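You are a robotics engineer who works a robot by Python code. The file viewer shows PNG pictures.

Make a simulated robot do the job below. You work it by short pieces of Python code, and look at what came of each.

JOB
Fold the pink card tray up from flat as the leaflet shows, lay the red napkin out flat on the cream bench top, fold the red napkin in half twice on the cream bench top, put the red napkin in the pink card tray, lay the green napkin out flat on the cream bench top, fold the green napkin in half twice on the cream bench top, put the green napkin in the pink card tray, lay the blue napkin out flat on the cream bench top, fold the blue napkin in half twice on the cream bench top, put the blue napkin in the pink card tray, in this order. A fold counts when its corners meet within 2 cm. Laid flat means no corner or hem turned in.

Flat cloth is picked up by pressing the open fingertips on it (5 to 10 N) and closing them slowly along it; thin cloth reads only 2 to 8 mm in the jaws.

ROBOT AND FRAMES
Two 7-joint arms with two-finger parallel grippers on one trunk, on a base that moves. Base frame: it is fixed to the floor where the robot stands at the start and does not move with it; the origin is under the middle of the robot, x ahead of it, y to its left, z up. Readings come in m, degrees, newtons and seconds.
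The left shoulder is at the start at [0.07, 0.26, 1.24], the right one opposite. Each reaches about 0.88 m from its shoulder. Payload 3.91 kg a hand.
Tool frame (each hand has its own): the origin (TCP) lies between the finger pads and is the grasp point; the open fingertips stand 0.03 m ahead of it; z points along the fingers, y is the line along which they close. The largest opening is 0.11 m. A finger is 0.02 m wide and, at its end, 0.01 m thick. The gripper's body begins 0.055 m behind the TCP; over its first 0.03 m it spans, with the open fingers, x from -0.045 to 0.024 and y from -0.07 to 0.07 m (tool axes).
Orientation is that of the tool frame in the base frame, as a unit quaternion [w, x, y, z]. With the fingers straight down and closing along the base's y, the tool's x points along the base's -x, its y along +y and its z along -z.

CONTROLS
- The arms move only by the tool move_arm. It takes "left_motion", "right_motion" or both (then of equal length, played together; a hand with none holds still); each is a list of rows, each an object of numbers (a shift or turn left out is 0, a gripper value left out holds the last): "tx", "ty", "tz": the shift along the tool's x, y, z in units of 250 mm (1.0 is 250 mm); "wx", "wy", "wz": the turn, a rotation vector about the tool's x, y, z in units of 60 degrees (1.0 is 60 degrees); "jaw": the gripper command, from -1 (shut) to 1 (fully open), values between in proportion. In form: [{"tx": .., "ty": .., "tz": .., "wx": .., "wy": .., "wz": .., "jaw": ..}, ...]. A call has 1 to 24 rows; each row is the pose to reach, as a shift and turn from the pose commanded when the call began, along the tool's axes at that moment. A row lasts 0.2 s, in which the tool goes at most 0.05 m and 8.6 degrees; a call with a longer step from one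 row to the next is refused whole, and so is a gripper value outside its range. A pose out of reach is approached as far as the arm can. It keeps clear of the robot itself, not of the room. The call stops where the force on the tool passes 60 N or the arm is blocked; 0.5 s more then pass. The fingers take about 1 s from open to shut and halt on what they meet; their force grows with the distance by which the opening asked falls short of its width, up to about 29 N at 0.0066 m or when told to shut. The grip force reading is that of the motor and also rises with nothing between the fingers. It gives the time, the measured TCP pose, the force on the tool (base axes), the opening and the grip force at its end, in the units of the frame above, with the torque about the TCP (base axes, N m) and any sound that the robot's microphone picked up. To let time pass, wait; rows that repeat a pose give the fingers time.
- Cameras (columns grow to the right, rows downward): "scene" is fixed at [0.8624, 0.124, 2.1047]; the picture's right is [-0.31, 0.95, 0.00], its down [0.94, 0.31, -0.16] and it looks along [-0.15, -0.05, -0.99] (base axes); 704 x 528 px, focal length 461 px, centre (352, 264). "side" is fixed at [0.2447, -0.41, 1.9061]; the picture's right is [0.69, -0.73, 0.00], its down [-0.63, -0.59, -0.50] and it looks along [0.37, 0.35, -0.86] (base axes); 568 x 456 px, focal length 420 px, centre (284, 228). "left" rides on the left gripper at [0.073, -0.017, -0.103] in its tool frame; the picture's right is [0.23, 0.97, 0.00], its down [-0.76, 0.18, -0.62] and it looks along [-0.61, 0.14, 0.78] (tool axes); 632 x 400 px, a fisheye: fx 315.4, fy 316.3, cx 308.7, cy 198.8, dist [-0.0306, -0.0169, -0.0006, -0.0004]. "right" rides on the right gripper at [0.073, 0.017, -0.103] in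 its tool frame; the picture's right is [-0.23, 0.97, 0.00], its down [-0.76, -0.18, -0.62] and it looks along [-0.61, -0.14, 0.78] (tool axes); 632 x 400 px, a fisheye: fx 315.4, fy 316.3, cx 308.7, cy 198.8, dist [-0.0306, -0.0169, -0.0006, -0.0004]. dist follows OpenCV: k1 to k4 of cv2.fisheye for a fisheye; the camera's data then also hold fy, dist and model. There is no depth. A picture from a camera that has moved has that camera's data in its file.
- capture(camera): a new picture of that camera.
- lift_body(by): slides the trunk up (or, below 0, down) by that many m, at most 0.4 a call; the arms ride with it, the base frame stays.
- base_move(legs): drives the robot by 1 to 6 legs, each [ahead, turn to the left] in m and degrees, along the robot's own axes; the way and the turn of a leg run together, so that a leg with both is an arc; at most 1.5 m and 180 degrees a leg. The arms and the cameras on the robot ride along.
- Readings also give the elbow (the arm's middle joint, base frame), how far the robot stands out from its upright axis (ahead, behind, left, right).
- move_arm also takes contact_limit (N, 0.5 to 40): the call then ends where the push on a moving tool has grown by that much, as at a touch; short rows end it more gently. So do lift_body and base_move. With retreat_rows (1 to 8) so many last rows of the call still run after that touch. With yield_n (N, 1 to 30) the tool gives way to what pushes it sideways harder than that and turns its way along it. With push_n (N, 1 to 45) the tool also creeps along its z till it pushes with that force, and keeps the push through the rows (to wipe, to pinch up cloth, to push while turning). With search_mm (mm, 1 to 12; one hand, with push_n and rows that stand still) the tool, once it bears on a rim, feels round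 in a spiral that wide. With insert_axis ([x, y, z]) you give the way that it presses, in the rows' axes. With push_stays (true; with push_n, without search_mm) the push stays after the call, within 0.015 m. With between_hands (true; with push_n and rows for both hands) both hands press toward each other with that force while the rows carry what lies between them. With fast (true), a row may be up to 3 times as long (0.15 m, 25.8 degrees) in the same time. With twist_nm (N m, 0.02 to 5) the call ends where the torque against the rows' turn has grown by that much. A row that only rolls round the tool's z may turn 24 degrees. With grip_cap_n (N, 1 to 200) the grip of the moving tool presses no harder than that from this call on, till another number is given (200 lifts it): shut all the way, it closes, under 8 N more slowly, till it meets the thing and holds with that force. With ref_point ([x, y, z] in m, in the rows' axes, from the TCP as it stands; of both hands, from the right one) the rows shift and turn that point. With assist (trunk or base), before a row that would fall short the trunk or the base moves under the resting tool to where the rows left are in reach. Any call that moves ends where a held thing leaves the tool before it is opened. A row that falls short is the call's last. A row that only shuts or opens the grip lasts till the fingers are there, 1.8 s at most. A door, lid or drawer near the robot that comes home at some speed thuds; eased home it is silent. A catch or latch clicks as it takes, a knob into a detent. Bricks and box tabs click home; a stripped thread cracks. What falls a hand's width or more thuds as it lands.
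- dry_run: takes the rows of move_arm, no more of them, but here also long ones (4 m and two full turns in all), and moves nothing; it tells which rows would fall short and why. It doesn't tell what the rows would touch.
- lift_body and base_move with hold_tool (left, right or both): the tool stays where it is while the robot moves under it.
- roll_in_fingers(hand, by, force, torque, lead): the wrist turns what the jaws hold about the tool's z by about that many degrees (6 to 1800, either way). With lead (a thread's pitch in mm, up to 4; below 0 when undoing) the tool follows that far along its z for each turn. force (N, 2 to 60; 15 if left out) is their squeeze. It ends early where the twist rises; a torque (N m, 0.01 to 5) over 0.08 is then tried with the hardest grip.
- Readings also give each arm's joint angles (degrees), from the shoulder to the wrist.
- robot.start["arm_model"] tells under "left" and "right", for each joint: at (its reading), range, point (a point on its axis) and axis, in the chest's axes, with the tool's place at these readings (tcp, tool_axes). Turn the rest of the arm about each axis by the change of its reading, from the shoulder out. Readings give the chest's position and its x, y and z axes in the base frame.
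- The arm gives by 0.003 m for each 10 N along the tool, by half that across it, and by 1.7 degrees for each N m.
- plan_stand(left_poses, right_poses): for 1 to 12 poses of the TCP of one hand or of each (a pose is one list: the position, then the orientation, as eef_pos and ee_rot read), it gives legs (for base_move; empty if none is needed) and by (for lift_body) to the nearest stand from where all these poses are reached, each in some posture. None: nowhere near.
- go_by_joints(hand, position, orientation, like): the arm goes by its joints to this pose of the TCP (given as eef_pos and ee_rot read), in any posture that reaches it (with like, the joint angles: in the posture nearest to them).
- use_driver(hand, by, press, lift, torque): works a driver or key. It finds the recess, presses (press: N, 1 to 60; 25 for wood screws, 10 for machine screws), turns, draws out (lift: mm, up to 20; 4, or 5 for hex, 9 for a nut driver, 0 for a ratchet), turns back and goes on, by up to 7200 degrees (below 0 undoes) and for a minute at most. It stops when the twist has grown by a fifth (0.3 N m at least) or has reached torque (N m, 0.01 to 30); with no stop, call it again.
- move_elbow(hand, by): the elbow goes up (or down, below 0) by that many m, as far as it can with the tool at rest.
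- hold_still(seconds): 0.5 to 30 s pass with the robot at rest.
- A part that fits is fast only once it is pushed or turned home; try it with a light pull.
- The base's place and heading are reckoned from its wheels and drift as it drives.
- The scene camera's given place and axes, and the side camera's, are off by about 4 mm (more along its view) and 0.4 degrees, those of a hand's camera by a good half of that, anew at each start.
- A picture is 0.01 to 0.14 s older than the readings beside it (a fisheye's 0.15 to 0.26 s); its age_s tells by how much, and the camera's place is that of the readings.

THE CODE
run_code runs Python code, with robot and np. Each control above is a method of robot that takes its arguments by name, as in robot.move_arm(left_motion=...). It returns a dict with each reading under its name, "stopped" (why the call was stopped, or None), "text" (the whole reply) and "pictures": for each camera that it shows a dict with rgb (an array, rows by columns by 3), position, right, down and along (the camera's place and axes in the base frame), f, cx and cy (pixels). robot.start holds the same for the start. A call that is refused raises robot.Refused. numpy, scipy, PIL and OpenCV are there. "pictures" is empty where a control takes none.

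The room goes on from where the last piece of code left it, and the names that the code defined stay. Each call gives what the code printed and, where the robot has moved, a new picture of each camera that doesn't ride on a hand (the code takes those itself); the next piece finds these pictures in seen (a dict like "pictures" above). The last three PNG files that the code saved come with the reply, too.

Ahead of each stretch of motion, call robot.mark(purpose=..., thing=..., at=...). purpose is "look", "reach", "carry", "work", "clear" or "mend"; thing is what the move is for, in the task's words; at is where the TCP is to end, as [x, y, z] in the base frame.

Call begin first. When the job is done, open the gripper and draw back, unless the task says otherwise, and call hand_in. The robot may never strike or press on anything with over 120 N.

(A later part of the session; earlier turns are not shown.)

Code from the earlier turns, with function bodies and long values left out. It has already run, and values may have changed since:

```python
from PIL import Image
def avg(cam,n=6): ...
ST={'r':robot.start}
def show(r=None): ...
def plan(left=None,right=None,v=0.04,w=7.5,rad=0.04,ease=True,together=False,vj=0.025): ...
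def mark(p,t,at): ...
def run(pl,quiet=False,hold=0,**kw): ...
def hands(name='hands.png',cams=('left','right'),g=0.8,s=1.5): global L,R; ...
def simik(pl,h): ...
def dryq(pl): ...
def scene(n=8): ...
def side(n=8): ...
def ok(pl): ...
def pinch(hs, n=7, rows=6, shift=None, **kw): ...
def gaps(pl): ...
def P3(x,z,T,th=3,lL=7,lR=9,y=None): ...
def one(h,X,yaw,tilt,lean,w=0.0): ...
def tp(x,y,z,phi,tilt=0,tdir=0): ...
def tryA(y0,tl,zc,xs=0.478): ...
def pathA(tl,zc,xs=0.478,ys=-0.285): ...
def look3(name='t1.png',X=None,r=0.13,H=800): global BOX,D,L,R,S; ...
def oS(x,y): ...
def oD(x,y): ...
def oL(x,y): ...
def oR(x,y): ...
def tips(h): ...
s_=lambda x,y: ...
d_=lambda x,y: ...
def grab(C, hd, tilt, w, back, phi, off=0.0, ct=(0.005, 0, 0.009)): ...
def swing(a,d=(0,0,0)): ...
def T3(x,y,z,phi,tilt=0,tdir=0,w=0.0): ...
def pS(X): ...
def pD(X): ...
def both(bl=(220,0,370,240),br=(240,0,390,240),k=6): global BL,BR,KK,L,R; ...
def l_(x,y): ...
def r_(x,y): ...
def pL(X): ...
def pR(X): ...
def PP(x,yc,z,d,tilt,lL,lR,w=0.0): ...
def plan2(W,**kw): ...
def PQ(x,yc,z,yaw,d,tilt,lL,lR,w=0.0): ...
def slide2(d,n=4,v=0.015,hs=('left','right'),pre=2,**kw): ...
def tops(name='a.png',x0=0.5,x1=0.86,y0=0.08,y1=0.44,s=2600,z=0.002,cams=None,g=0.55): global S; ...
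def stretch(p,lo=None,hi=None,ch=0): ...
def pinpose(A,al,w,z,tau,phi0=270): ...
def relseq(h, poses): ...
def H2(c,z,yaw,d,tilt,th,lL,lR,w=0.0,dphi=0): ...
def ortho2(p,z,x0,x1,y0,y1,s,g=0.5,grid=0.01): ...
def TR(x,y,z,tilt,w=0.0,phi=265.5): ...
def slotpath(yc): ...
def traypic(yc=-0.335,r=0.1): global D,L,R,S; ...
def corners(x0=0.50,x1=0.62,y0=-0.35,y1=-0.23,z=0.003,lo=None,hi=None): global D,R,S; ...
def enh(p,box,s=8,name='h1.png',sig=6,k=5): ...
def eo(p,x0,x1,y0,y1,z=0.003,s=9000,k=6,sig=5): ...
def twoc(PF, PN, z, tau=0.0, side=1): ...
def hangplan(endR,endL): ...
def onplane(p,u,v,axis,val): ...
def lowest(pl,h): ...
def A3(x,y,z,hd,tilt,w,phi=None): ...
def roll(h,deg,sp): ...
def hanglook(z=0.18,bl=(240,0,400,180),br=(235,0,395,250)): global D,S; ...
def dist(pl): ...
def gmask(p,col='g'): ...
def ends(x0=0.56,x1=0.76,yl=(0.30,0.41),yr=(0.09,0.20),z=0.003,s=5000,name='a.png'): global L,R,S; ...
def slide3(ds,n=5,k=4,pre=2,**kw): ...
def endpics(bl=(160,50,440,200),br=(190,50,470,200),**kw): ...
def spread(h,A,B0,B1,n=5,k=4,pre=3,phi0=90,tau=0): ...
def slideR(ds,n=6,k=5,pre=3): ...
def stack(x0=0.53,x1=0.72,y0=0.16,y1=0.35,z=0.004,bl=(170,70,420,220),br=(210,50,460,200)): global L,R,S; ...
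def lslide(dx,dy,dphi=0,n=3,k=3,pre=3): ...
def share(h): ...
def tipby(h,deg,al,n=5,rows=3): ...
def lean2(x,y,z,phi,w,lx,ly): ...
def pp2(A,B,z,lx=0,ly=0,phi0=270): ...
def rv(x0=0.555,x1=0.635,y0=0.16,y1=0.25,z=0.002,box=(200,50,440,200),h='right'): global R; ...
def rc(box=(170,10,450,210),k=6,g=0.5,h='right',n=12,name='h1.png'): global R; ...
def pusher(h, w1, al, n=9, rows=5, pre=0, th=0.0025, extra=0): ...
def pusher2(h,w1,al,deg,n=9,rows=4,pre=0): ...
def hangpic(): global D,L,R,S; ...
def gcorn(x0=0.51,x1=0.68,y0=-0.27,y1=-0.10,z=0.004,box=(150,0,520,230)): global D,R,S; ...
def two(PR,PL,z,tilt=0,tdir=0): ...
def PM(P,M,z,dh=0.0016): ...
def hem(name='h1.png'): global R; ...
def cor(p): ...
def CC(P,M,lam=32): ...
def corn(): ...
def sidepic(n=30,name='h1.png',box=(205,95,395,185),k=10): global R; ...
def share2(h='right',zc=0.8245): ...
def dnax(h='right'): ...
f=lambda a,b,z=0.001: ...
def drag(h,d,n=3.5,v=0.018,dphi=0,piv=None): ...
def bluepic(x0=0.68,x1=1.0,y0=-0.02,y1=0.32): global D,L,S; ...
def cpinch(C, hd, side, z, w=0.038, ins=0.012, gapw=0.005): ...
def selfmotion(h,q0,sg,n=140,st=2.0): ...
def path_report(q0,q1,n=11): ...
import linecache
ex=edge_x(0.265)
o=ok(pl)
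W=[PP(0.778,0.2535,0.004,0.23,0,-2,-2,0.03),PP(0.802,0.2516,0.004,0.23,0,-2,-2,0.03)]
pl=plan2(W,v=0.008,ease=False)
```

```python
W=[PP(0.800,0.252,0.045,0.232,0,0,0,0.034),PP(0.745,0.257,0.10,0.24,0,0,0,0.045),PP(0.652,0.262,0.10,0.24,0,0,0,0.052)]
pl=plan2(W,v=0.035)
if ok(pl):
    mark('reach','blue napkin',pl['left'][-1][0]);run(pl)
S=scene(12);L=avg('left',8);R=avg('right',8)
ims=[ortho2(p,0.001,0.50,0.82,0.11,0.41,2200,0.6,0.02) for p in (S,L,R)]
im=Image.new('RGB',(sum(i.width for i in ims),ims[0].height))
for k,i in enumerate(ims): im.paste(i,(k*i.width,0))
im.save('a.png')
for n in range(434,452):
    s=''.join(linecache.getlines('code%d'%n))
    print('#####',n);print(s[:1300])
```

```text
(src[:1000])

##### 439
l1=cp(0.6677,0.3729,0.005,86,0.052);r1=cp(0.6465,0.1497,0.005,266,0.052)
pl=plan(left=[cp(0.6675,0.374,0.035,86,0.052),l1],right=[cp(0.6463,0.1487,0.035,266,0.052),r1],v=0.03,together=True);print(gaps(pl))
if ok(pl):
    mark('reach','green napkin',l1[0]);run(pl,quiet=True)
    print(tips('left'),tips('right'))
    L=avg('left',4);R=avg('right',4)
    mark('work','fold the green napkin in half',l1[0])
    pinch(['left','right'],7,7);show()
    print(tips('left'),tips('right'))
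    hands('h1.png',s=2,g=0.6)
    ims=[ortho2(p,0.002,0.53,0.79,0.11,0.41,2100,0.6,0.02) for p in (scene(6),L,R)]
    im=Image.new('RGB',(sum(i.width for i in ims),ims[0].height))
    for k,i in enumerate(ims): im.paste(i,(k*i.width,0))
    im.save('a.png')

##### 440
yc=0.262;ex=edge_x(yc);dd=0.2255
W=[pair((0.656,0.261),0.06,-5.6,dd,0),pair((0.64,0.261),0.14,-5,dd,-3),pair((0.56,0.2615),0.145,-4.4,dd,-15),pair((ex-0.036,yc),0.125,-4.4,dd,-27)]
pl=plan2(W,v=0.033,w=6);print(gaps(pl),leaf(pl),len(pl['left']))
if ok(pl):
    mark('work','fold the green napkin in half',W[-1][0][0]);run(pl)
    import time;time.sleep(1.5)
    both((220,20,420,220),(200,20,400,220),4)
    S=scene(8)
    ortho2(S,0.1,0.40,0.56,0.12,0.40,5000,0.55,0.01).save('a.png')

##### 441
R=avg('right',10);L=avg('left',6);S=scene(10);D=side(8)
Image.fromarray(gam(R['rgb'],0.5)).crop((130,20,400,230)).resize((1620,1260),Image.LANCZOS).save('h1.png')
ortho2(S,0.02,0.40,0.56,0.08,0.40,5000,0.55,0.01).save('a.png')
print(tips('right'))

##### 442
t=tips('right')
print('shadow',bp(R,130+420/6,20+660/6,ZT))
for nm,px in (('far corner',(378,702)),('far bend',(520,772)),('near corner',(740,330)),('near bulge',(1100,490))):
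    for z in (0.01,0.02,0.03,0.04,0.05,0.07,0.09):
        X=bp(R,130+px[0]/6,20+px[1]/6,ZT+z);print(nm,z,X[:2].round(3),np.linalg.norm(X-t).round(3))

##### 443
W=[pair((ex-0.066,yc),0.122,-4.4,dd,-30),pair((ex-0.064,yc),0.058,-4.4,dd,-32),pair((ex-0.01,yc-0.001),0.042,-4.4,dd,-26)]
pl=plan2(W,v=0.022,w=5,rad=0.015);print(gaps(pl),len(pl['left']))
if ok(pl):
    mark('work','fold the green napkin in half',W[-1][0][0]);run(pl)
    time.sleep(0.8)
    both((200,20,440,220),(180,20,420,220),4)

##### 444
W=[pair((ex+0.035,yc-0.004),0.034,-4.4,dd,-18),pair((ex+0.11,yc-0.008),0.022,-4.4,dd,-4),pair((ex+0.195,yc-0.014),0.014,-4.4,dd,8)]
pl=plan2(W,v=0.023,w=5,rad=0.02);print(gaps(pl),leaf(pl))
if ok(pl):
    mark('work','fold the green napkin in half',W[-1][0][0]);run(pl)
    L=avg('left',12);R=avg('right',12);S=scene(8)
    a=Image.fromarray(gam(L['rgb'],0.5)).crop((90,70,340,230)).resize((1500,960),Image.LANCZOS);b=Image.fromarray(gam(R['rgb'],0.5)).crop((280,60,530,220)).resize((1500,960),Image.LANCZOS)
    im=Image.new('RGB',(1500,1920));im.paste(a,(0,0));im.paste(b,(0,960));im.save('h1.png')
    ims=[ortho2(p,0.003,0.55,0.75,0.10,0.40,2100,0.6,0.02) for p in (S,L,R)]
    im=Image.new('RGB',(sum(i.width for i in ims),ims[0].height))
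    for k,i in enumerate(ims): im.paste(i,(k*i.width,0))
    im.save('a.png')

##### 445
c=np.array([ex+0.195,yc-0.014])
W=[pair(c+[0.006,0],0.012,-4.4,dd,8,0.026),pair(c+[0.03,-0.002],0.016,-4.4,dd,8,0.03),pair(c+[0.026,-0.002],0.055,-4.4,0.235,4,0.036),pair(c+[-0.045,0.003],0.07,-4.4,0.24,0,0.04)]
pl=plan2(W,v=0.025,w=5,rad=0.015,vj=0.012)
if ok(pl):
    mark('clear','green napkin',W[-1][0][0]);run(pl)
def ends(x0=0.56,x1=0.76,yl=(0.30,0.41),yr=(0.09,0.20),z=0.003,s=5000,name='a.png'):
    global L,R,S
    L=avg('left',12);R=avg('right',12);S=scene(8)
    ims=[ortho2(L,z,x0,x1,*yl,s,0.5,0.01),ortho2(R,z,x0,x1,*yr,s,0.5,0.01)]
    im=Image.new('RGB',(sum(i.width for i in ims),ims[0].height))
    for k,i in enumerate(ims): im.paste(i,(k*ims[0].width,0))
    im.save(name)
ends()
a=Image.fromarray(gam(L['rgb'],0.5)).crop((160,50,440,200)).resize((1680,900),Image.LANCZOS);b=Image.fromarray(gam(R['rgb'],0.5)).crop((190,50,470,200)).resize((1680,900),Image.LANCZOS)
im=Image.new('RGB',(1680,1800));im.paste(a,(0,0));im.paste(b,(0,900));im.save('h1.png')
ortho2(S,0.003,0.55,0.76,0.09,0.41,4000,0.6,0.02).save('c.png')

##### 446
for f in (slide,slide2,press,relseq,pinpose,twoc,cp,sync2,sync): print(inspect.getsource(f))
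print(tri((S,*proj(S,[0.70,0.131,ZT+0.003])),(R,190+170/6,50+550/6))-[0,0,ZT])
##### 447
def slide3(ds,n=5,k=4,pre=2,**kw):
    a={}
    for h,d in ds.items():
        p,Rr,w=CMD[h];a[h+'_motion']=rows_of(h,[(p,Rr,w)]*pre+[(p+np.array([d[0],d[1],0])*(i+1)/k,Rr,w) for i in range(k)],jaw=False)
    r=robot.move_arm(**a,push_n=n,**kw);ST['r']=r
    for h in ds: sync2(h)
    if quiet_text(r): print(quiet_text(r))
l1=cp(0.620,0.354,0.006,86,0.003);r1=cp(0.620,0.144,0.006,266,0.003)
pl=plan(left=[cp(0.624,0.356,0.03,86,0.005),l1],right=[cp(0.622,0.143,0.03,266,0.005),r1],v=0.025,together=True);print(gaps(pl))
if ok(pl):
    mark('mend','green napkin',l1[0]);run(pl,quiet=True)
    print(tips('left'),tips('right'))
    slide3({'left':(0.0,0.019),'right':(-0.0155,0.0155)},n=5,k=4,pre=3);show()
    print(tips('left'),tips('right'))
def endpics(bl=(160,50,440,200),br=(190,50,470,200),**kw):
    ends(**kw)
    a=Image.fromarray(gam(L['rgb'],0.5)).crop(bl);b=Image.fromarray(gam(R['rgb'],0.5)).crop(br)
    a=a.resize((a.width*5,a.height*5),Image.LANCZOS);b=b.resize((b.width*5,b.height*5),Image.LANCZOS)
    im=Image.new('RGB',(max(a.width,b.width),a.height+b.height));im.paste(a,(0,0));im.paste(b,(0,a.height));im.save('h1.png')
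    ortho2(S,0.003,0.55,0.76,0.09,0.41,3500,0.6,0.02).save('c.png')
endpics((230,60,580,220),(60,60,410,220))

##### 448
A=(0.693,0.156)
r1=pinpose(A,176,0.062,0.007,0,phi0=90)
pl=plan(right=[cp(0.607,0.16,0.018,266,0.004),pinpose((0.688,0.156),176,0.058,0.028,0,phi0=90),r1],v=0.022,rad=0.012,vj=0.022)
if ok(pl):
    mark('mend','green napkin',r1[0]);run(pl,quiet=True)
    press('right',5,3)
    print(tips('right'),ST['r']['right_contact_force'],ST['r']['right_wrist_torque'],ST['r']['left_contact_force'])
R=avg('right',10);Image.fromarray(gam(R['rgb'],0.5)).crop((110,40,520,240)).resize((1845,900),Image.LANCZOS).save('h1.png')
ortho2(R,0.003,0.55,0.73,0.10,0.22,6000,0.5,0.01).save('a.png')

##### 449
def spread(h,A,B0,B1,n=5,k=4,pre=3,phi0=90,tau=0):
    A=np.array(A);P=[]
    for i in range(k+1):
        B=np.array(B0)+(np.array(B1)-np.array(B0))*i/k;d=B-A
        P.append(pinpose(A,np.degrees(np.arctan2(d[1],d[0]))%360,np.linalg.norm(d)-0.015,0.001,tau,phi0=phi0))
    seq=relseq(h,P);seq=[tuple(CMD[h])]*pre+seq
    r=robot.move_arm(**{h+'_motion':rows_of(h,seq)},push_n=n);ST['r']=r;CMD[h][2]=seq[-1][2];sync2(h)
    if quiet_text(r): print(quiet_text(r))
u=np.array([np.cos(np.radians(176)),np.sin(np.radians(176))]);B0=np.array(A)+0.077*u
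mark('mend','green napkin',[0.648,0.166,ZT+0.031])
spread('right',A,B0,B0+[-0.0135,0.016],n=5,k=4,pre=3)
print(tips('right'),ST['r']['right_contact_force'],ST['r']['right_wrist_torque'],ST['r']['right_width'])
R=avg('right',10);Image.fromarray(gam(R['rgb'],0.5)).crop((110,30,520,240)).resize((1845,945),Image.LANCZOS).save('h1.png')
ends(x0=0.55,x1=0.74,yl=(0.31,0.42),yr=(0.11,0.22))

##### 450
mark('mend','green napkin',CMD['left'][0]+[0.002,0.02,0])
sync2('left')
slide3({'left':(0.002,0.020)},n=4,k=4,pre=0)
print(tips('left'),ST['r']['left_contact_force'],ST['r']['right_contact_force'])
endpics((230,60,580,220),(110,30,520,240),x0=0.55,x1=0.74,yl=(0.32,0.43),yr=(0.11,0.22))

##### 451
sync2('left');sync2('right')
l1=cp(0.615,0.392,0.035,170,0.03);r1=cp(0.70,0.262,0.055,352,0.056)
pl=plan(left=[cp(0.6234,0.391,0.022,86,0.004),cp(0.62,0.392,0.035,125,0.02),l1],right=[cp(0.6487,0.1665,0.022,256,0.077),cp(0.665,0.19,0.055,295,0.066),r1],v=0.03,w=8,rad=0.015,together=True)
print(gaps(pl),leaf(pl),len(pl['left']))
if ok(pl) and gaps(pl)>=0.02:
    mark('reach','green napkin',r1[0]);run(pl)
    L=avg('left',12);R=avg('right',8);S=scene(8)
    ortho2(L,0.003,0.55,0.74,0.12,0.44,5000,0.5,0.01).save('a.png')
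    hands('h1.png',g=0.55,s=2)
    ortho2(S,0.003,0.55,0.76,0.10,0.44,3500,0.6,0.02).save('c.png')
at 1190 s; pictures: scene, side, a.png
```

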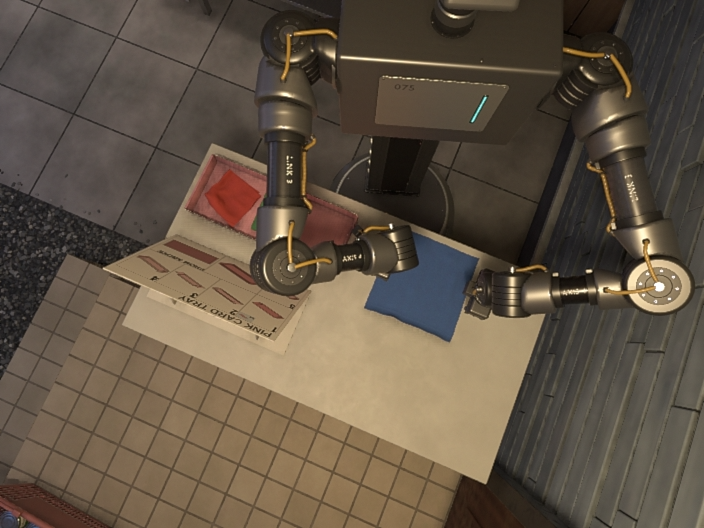

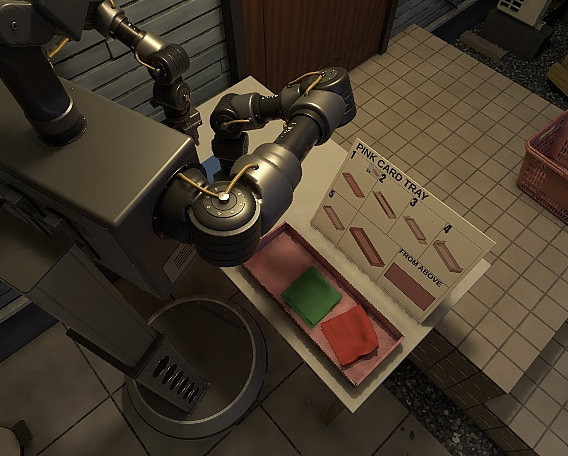

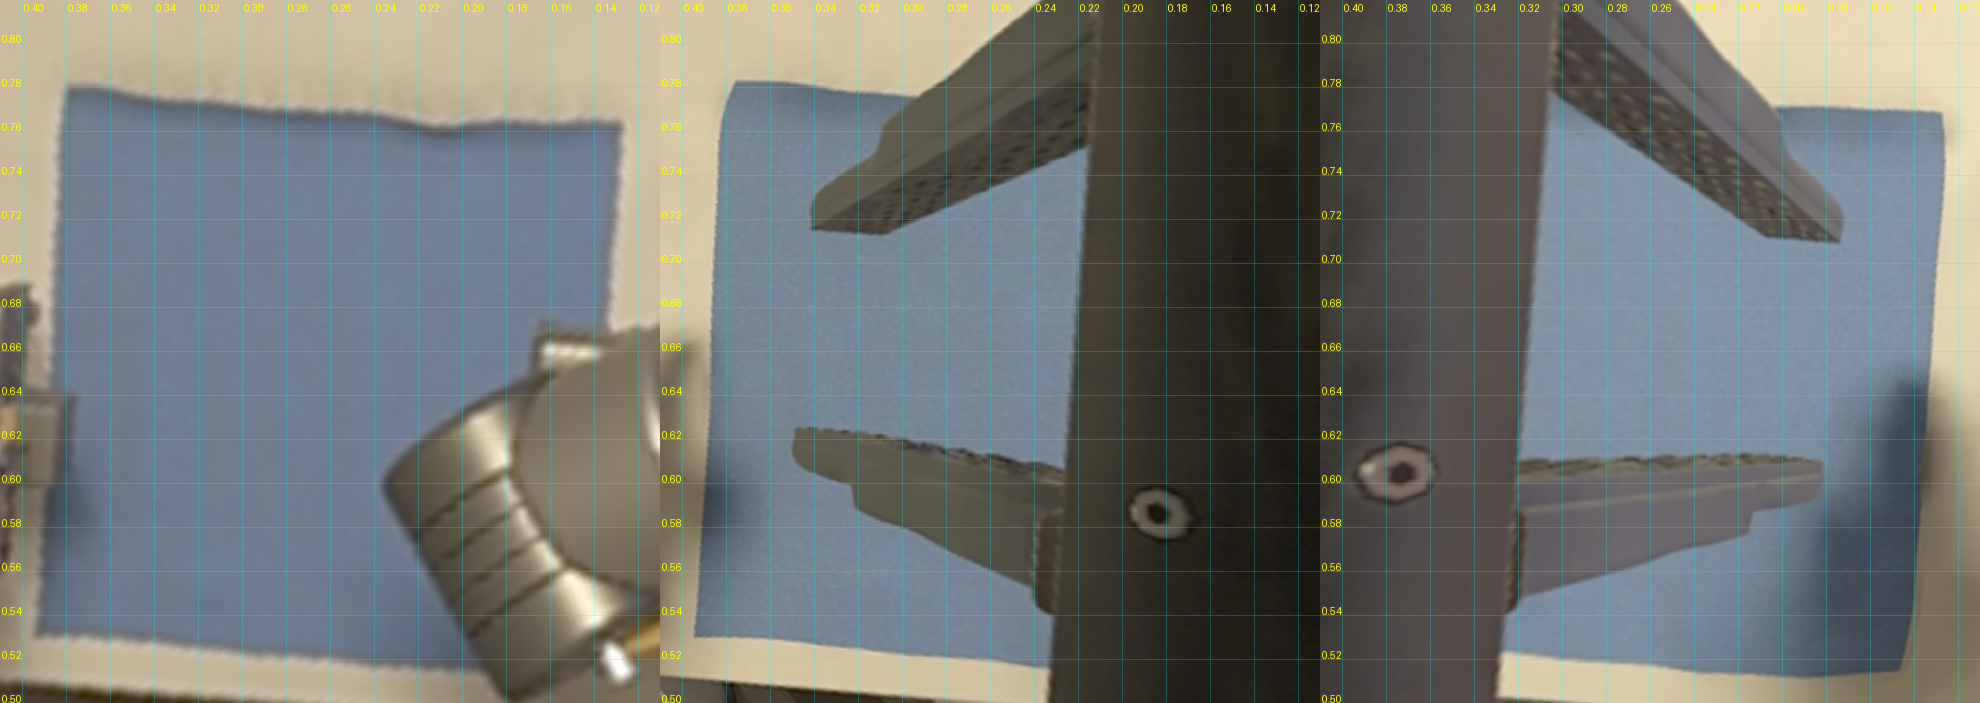

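```python
for xs in (0.64,0.68,0.71):
  for yaw in (85,76):
    for tl in (0,15,25):
        W=[H2((xs,0.25),0.08,yaw/2,0.13,0,0,8.5,8.5),H2((xs-0.008,0.15),0.05,yaw,0.105,0,0,8.5,8.5),H2((xs-0.008,0.15),0.004,yaw,0.105,0,0,8.5,8.5),H2((xs,0.25),0.10,yaw,0.105,tl/2,0,8.5,8.5),H2((xs+0.008,0.365),0.015,yaw,0.105,tl,0,8.5,8.5)]
        pl={'left':[a[0] for a in W],'right':[a[1] for a in W]}
        print(xs,yaw,tl,dryq(pl)[:330].replace('\n',' | '))
```

```text
0.64 85 0 left hand would fall short: row 2, 3, 4, 5 (row 2: joint 5, 7 at its end (1 is at the shoulder); short by 0.048 m and 14.0 degrees; another posture of the arm reaches the last pose; with assist the robot looks for a place from which the rows are in reach) | right hand would fall short: row 5 (row 5: the arm would meet the robot's 
0.64 85 15 left hand would fall short: row 2, 3, 4, 5 (row 2: joint 5, 7 at its end (1 is at the shoulder); short by 0.048 m and 14.0 degrees; another posture of the arm reaches the last pose; with assist the robot looks for a place from which the rows are in reach)
0.64 85 25 left hand would fall short: row 2, 3, 4, 5 (row 2: joint 5, 7 at its end (1 is at the shoulder); short by 0.048 m and 14.0 degrees; another posture of the arm reaches the last pose; with assist the robot looks for a place from which the rows are in reach)
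0.64 76 0 left hand would fall short: row 2, 4 (row 2: joint 5, 7 at its end (1 is at the shoulder); short by 0.018 m and 5.0 degrees; another posture of the arm reaches the last pose; with assist the robot looks for a place from which the rows are in reach) | right hand would fall short: row 5 (row 5: joint 2 at its end (1 is at the should
0.64 76 15 left hand would fall short: row 2, 4, 5 (row 2: joint 5, 7 at its end (1 is at the shoulder); short by 0.018 m and 5.0 degrees; another posture of the arm reaches the last pose; with assist the robot looks for a place from which the rows are in reach)
0.64 76 25 left hand would fall short: row 2, 4, 5 (row 2: joint 5, 7 at its end (1 is at the shoulder); short by 0.018 m and 5.0 degrees; another posture of the arm reaches the last pose; with assist the robot looks for a place from which the rows are in reach)
0.68 85 0 left hand would fall short: row 2, 4 (row 2: joint 5, 7 at its end (1 is at the shoulder); short by 0.019 m and 5.0 degrees; another posture of the arm reaches the last pose; with assist the robot looks for a place from which the rows are in reach) | right hand would fall short: row 5 (row 5: joint 2 at its end (1 is at the should
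0.68 85 15 left hand would fall short: row 2, 4, 5 (row 2: joint 5, 7 at its end (1 is at the shoulder); short by 0.019 m and 5.0 degrees; another posture of the arm reaches the last pose; with assist the robot looks for a place from which the rows are in reach)
0.68 85 25 left hand would fall short: row 2, 4, 5 (row 2: joint 5, 7 at its end (1 is at the shoulder); short by 0.019 m and 5.0 degrees; another posture of the arm reaches the last pose; with assist the robot looks for a place from which the rows are in reach)
0.68 76 0 right hand would fall short: row 5 (row 5: joint 2 at its end (1 is at the shoulder); short by 0.038 m and 0.0 degrees; the last pose is in reach with the trunk moved by -0.2 m; with assist the robot looks for a place from which the rows are in reach)
0.68 76 15 left hand would fall short: row 4 (row 4: joint 5, 7 at its end (1 is at the shoulder); short by 0.054 m and 4.0 degrees; another posture of the arm reaches the last pose; with assist the robot looks for a place from which the rows are in reach)
0.68 76 25 left hand would fall short: row 4, 5 (row 4: joint 5, 7 at its end (1 is at the shoulder); short by 0.072 m and 8.0 degrees; another posture of the arm reaches the last pose; with assist the robot looks for a place from which the rows are in reach)
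0.71 85 0 left hand would fall short: row 4 (row 4: joint 5, 7 at its end (1 is at the shoulder); short by 0.012 m and 0.0 degrees; another posture of the arm reaches the last pose; with assist the robot looks for a place from which the rows are in reach) | right hand would fall short: row 5 (row 5: joint 2 at its end (1 is at the shoulder)
0.71 85 15 left hand would fall short: row 4, 5 (row 4: joint 5, 7 at its end (1 is at the shoulder); short by 0.069 m and 5.0 degrees; another posture of the arm reaches the last pose; with assist the robot looks for a place from which the rows are in reach)
0.71 85 25 left hand would fall short: row 4, 5 (row 4: joint 5, 7 at its end (1 is at the shoulder); short by 0.085 m and 9.0 degrees; another posture of the arm reaches the last pose; with assist the robot looks for a place from which the rows are in reach)
0.71 76 0 right hand would fall short: row 5 (row 5: joint 2 at its end (1 is at the shoulder); short by 0.051 m and 0.0 degrees; no clear posture reaches the last pose from here; it does with the base 0.2 m ahead and 0.0 to the left; it does with the tool turned by [29.0, -7.0, -5.0] degrees about the base axes; with assist the robot loo
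0.71 76 15 every row is in reach
0.71 76 25 left hand would fall short: row 4, 5 (row 4: joint 5, 7 at its end (1 is at the shoulder); short by 0.029 m and 3.0 degrees; another posture of the arm reaches the last pose; with assist the robot looks for a place from which the rows are in reach)
at 1190 s; pictures: scene, side
```

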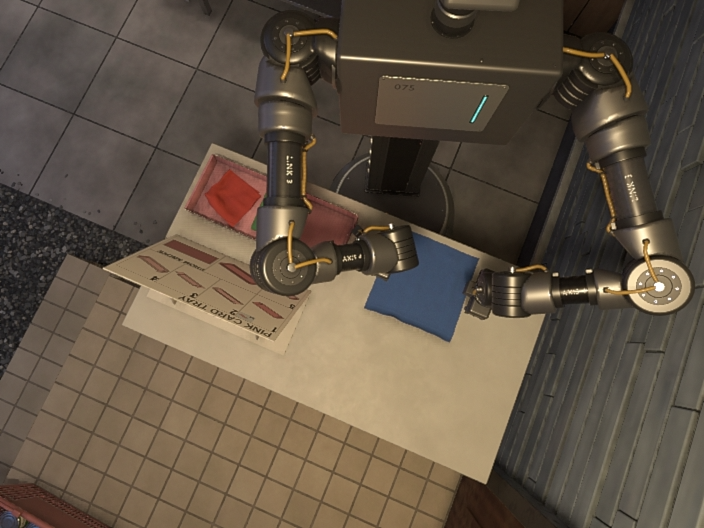

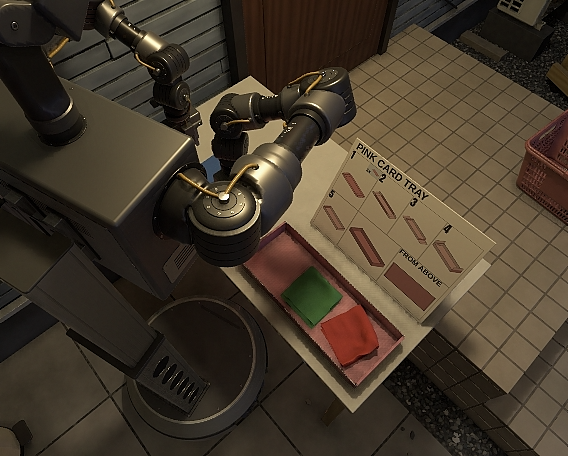

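```python
CL=np.array([0.7805,0.3815]);CR=np.array([0.765,0.127])
PL=cpinch(CL,177,1,0.025,ins=0.011);PR=cpinch(CR,176,-1,0.025,ins=0.011)
pl=plan(left=[cpinch(CL+[-0.02,0],177,1,0.06,ins=0.011),PL],right=[cpinch(CR+[-0.02,0],176,-1,0.06,ins=0.011),PR],together=True,v=0.035)
if ok(pl):
    mark('reach','blue napkin far corners',PL[0]);run(pl)
L=avg('left',10);R=avg('right',10);S=scene(8)
a=ortho2(L,0.004,0.71,0.82,0.31,0.42,900/0.11,0.48,0.01)
b=ortho2(R,0.004,0.70,0.81,0.09,0.20,900/0.11,0.48,0.01)
im=Image.new('RGB',(a.width+b.width,a.height));im.paste(a,(0,0));im.paste(b,(a.width,0));im.save('a.png')
both((200,40,420,240),(200,40,420,240),4)
print(tips('left'),tips('right'))
```

```text
t 1192.0 stopped None {}
left [0.7629 0.3739 0.8728] z [ 0.001 -0.004 -1.   ] phi 86.9 F [0.0, 0.3, -0.4] w 0.0379 g 0.0 
    q [78.9, 12.2, -121.3, 76.7, -54.9, -3.2, 50.0] el [0.6343, 0.5145, 1.2747]
right [0.7493 0.1368 0.8735] z [-0.008  0.    -1.   ] phi -94.1 F [-0.8, -0.4, -0.7] w 0.0383 g 0.2 
    q [77.6, 6.2, -120.1, 87.0, -58.0, -10.4, 98.4] el [0.7746, -0.0603, 1.2676]
[0.7629 0.3738 0.8428] [0.749  0.1368 0.8435]
at 1192 s; pictures: scene, side, a.png, h1.png
```

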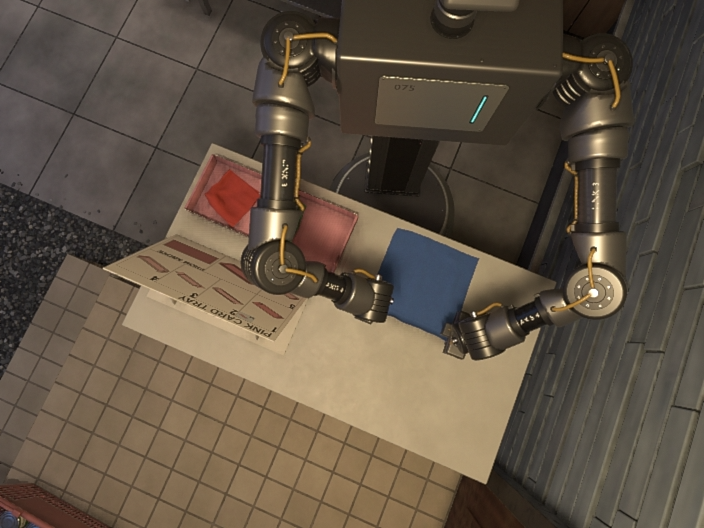

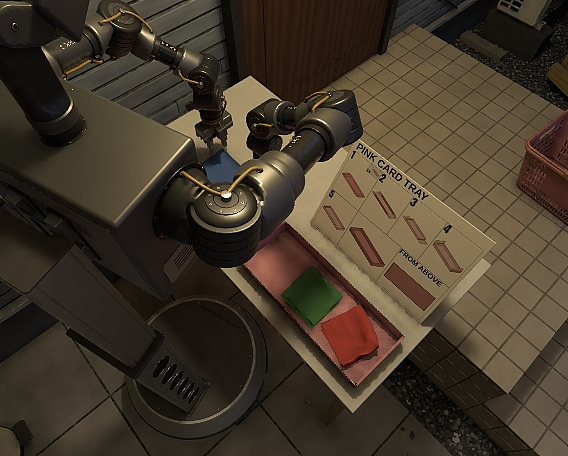

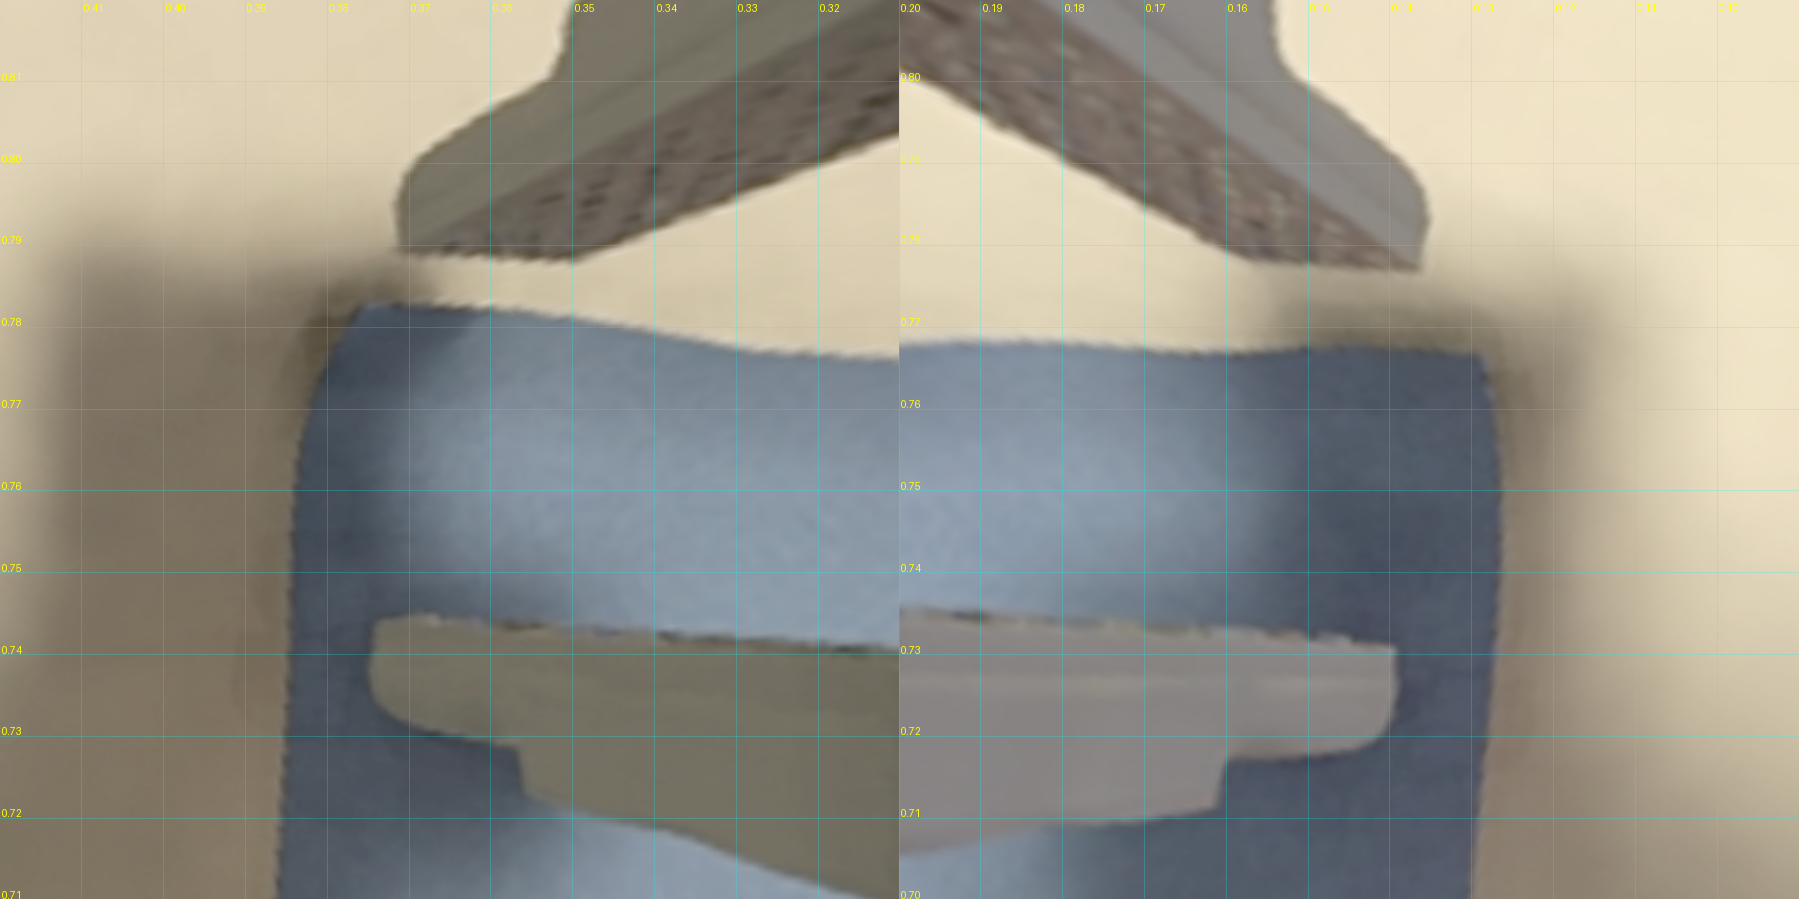

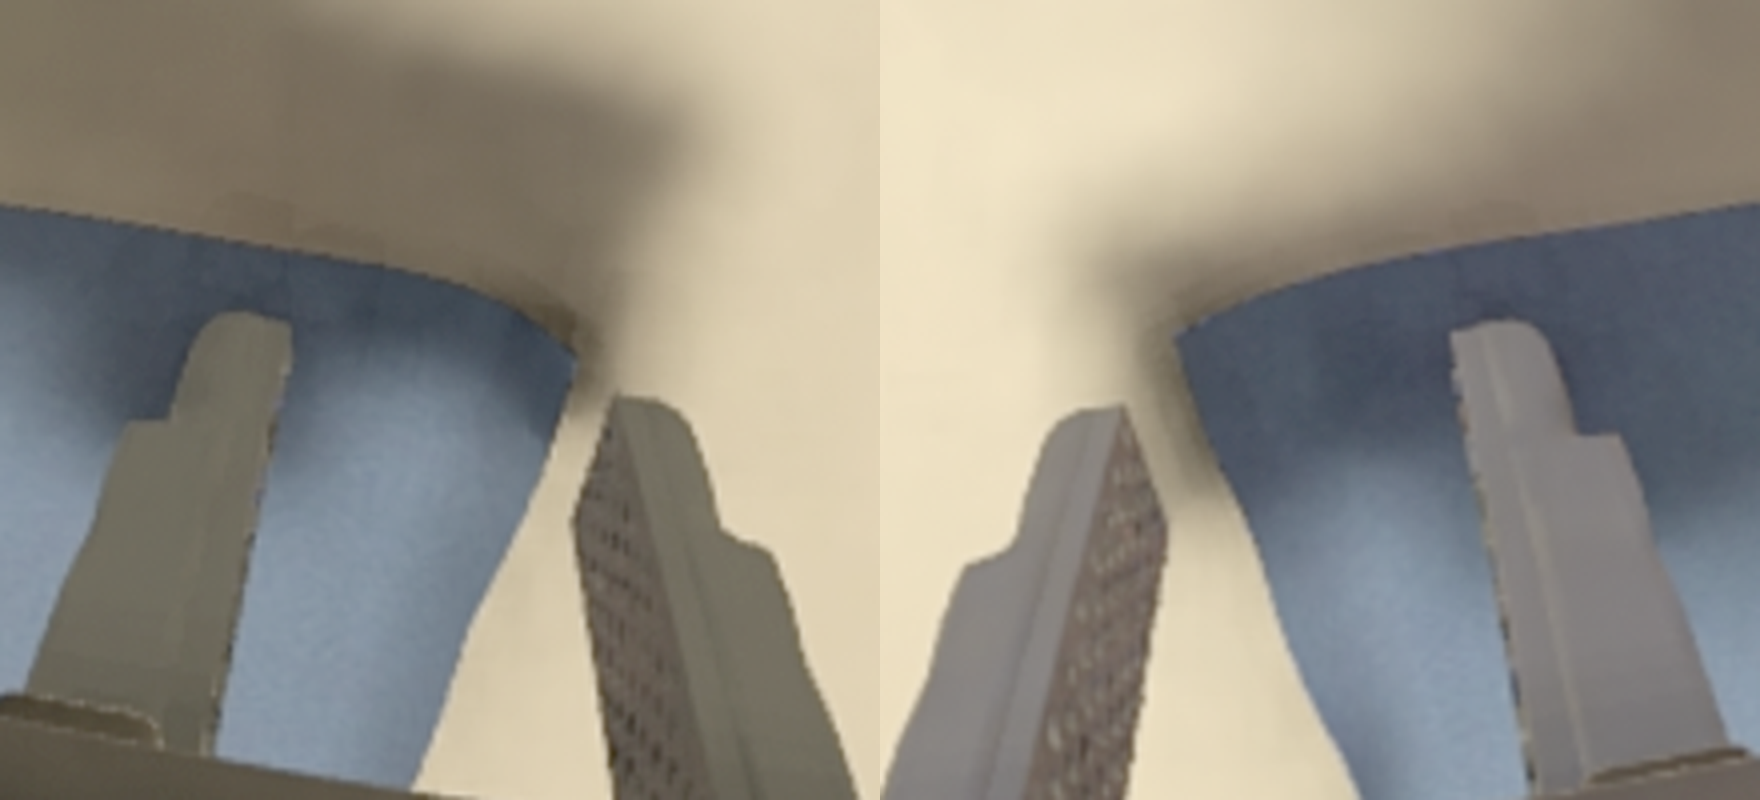

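```python
PL=cpinch(CL+[0.002,0],177,1,0.0035,ins=0.011);PR=cpinch(CR+[0.0015,0.0005],176,-1,0.0035,ins=0.011)
pl=plan(left=[PL],right=[PR],together=True,v=0.015)
mark('reach','blue napkin far corners',PL[0]);run(pl,quiet=True)
print(tips('left'),tips('right'))
both((200,40,420,240),(200,40,420,240),4)
import shutil;shutil.copy('h1.png','a.png')
uL=np.array([np.cos(np.radians(177)),np.sin(np.radians(177)),0]);uR=np.array([np.cos(np.radians(176)),np.sin(np.radians(176)),0])
r=pinch(['left','right'],n=7,rows=6,shift={'left':-uL*0.019,'right':-uR*0.019})
show();print(tips('left'),tips('right'))
both((200,40,380,240),(220,40,400,240),5)
```

```text
[0.7661 0.3726 0.8217] [0.7509 0.1387 0.8242]
t 1195.5 stopped None {}
left [0.7825 0.371  0.8513] z [-0.009 -0.003 -1.   ] phi 86.8 F [-1.2, 0.9, 6.1] w 0.0049 g 3.4 
    q [76.0, 8.3, -122.2, 65.8, -53.7, 0.7, 45.0] el [0.6376, 0.485, 1.2549]
right [0.7692 0.1377 0.8516] z [-0.006  0.    -1.   ] phi -93.8 F [-1.4, -0.6, 6.1] w 0.0041 g 5.1 
    q [75.2, 5.4, -121.0, 79.1, -55.7, -8.4, 92.3] el [0.7674, -0.0558, 1.2515]
[0.7822 0.3709 0.8213] [0.769  0.1377 0.8216]
at 1196 s; pictures: scene, side, a.png, h1.png
```

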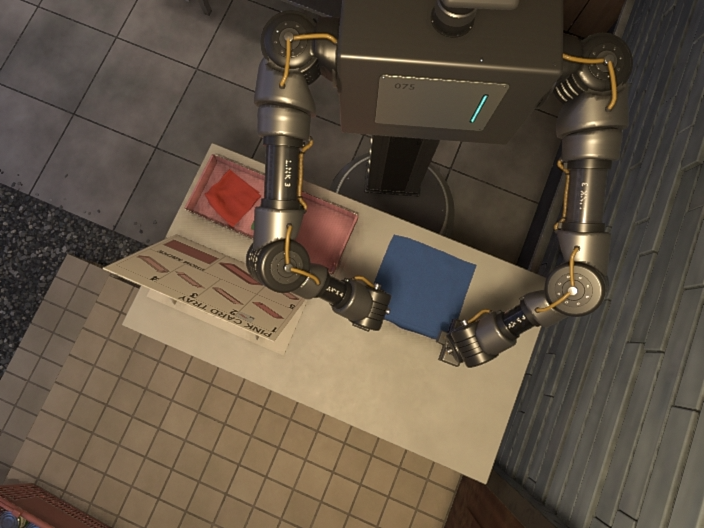

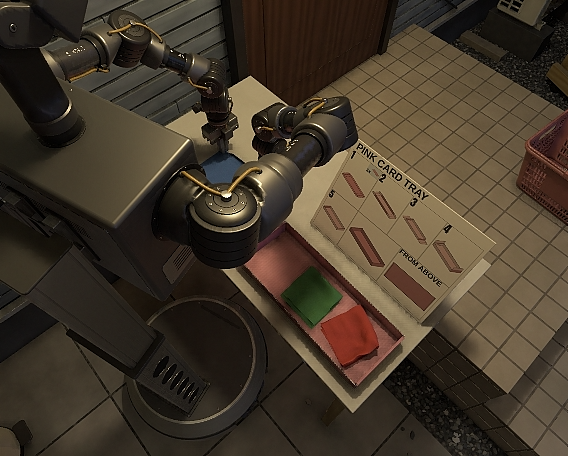

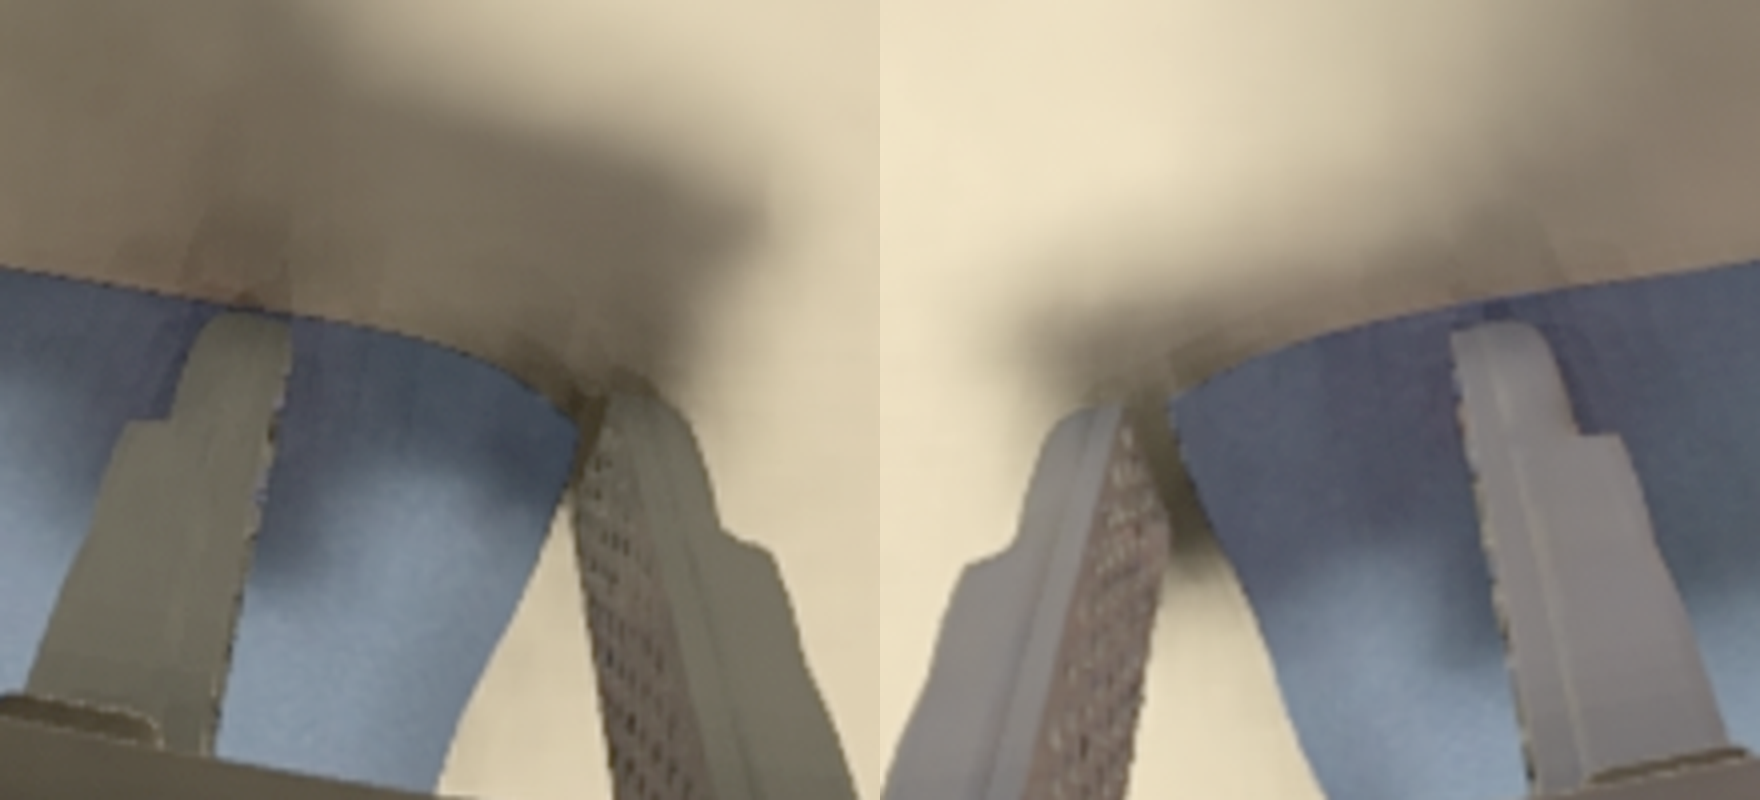

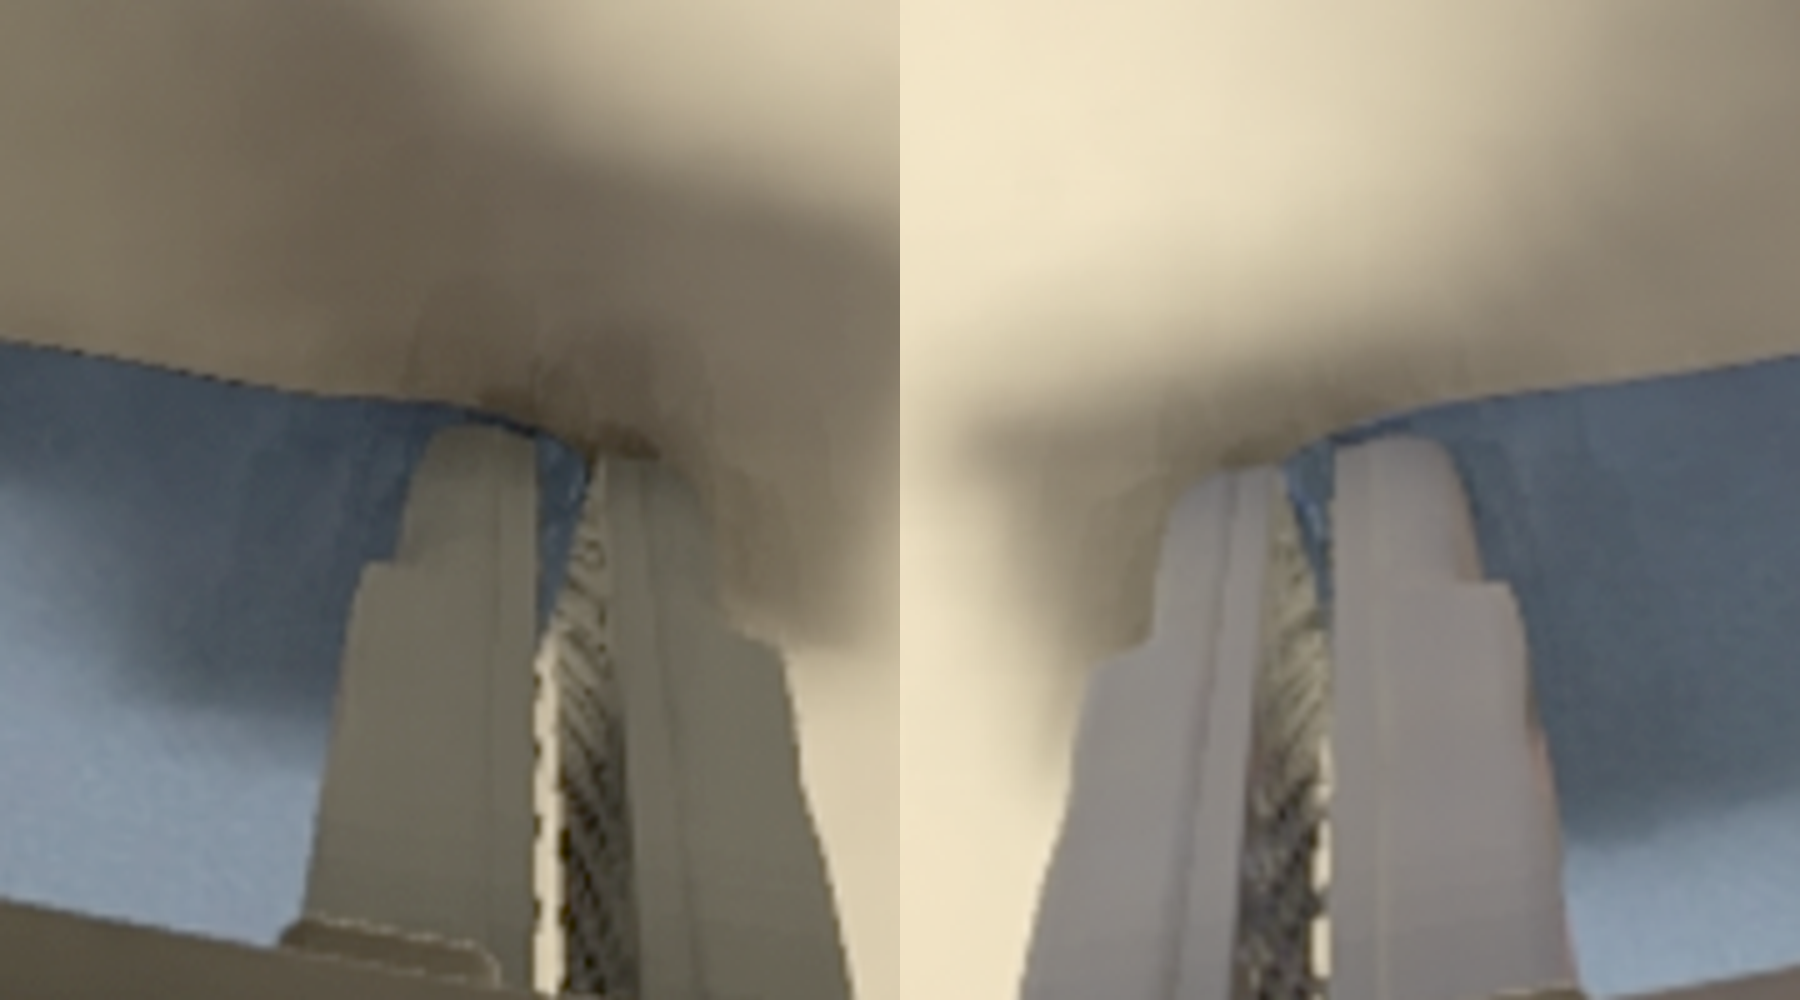

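```python
r=robot.move_arm(left_motion=[{'jaw':-1.0}]*2,right_motion=[{'jaw':-1.0}]*2,grip_cap_n=25);ST['r']=r
show()
both((260,100,360,200),(260,100,360,200),9)
S=scene(8);ortho2(S,0.001,0.50,0.84,0.10,0.42,3000,0.55,0.02).save('c.png')
```

```text
t 1196.0 stopped None {}
left [0.7839 0.3704 0.8512] z [-0.007 -0.001 -1.   ] phi 86.8 F [0.3, 0.4, 5.7] w 0.0017 g 23.0 
    q [76.0, 8.3, -122.2, 65.7, -53.7, 0.8, 45.0] el [0.6376, 0.485, 1.2549]
right [0.7686 0.1369 0.8512] z [-0.008  0.003 -1.   ] phi -93.6 F [-1.1, 0.2, 7.8] w 0.0016 g 26.0 
    q [75.2, 5.5, -120.9, 79.1, -55.6, -8.3, 92.1] el [0.7674, -0.0558, 1.2515]
at 1196 s; pictures: scene, side, h1.png, c.png
```

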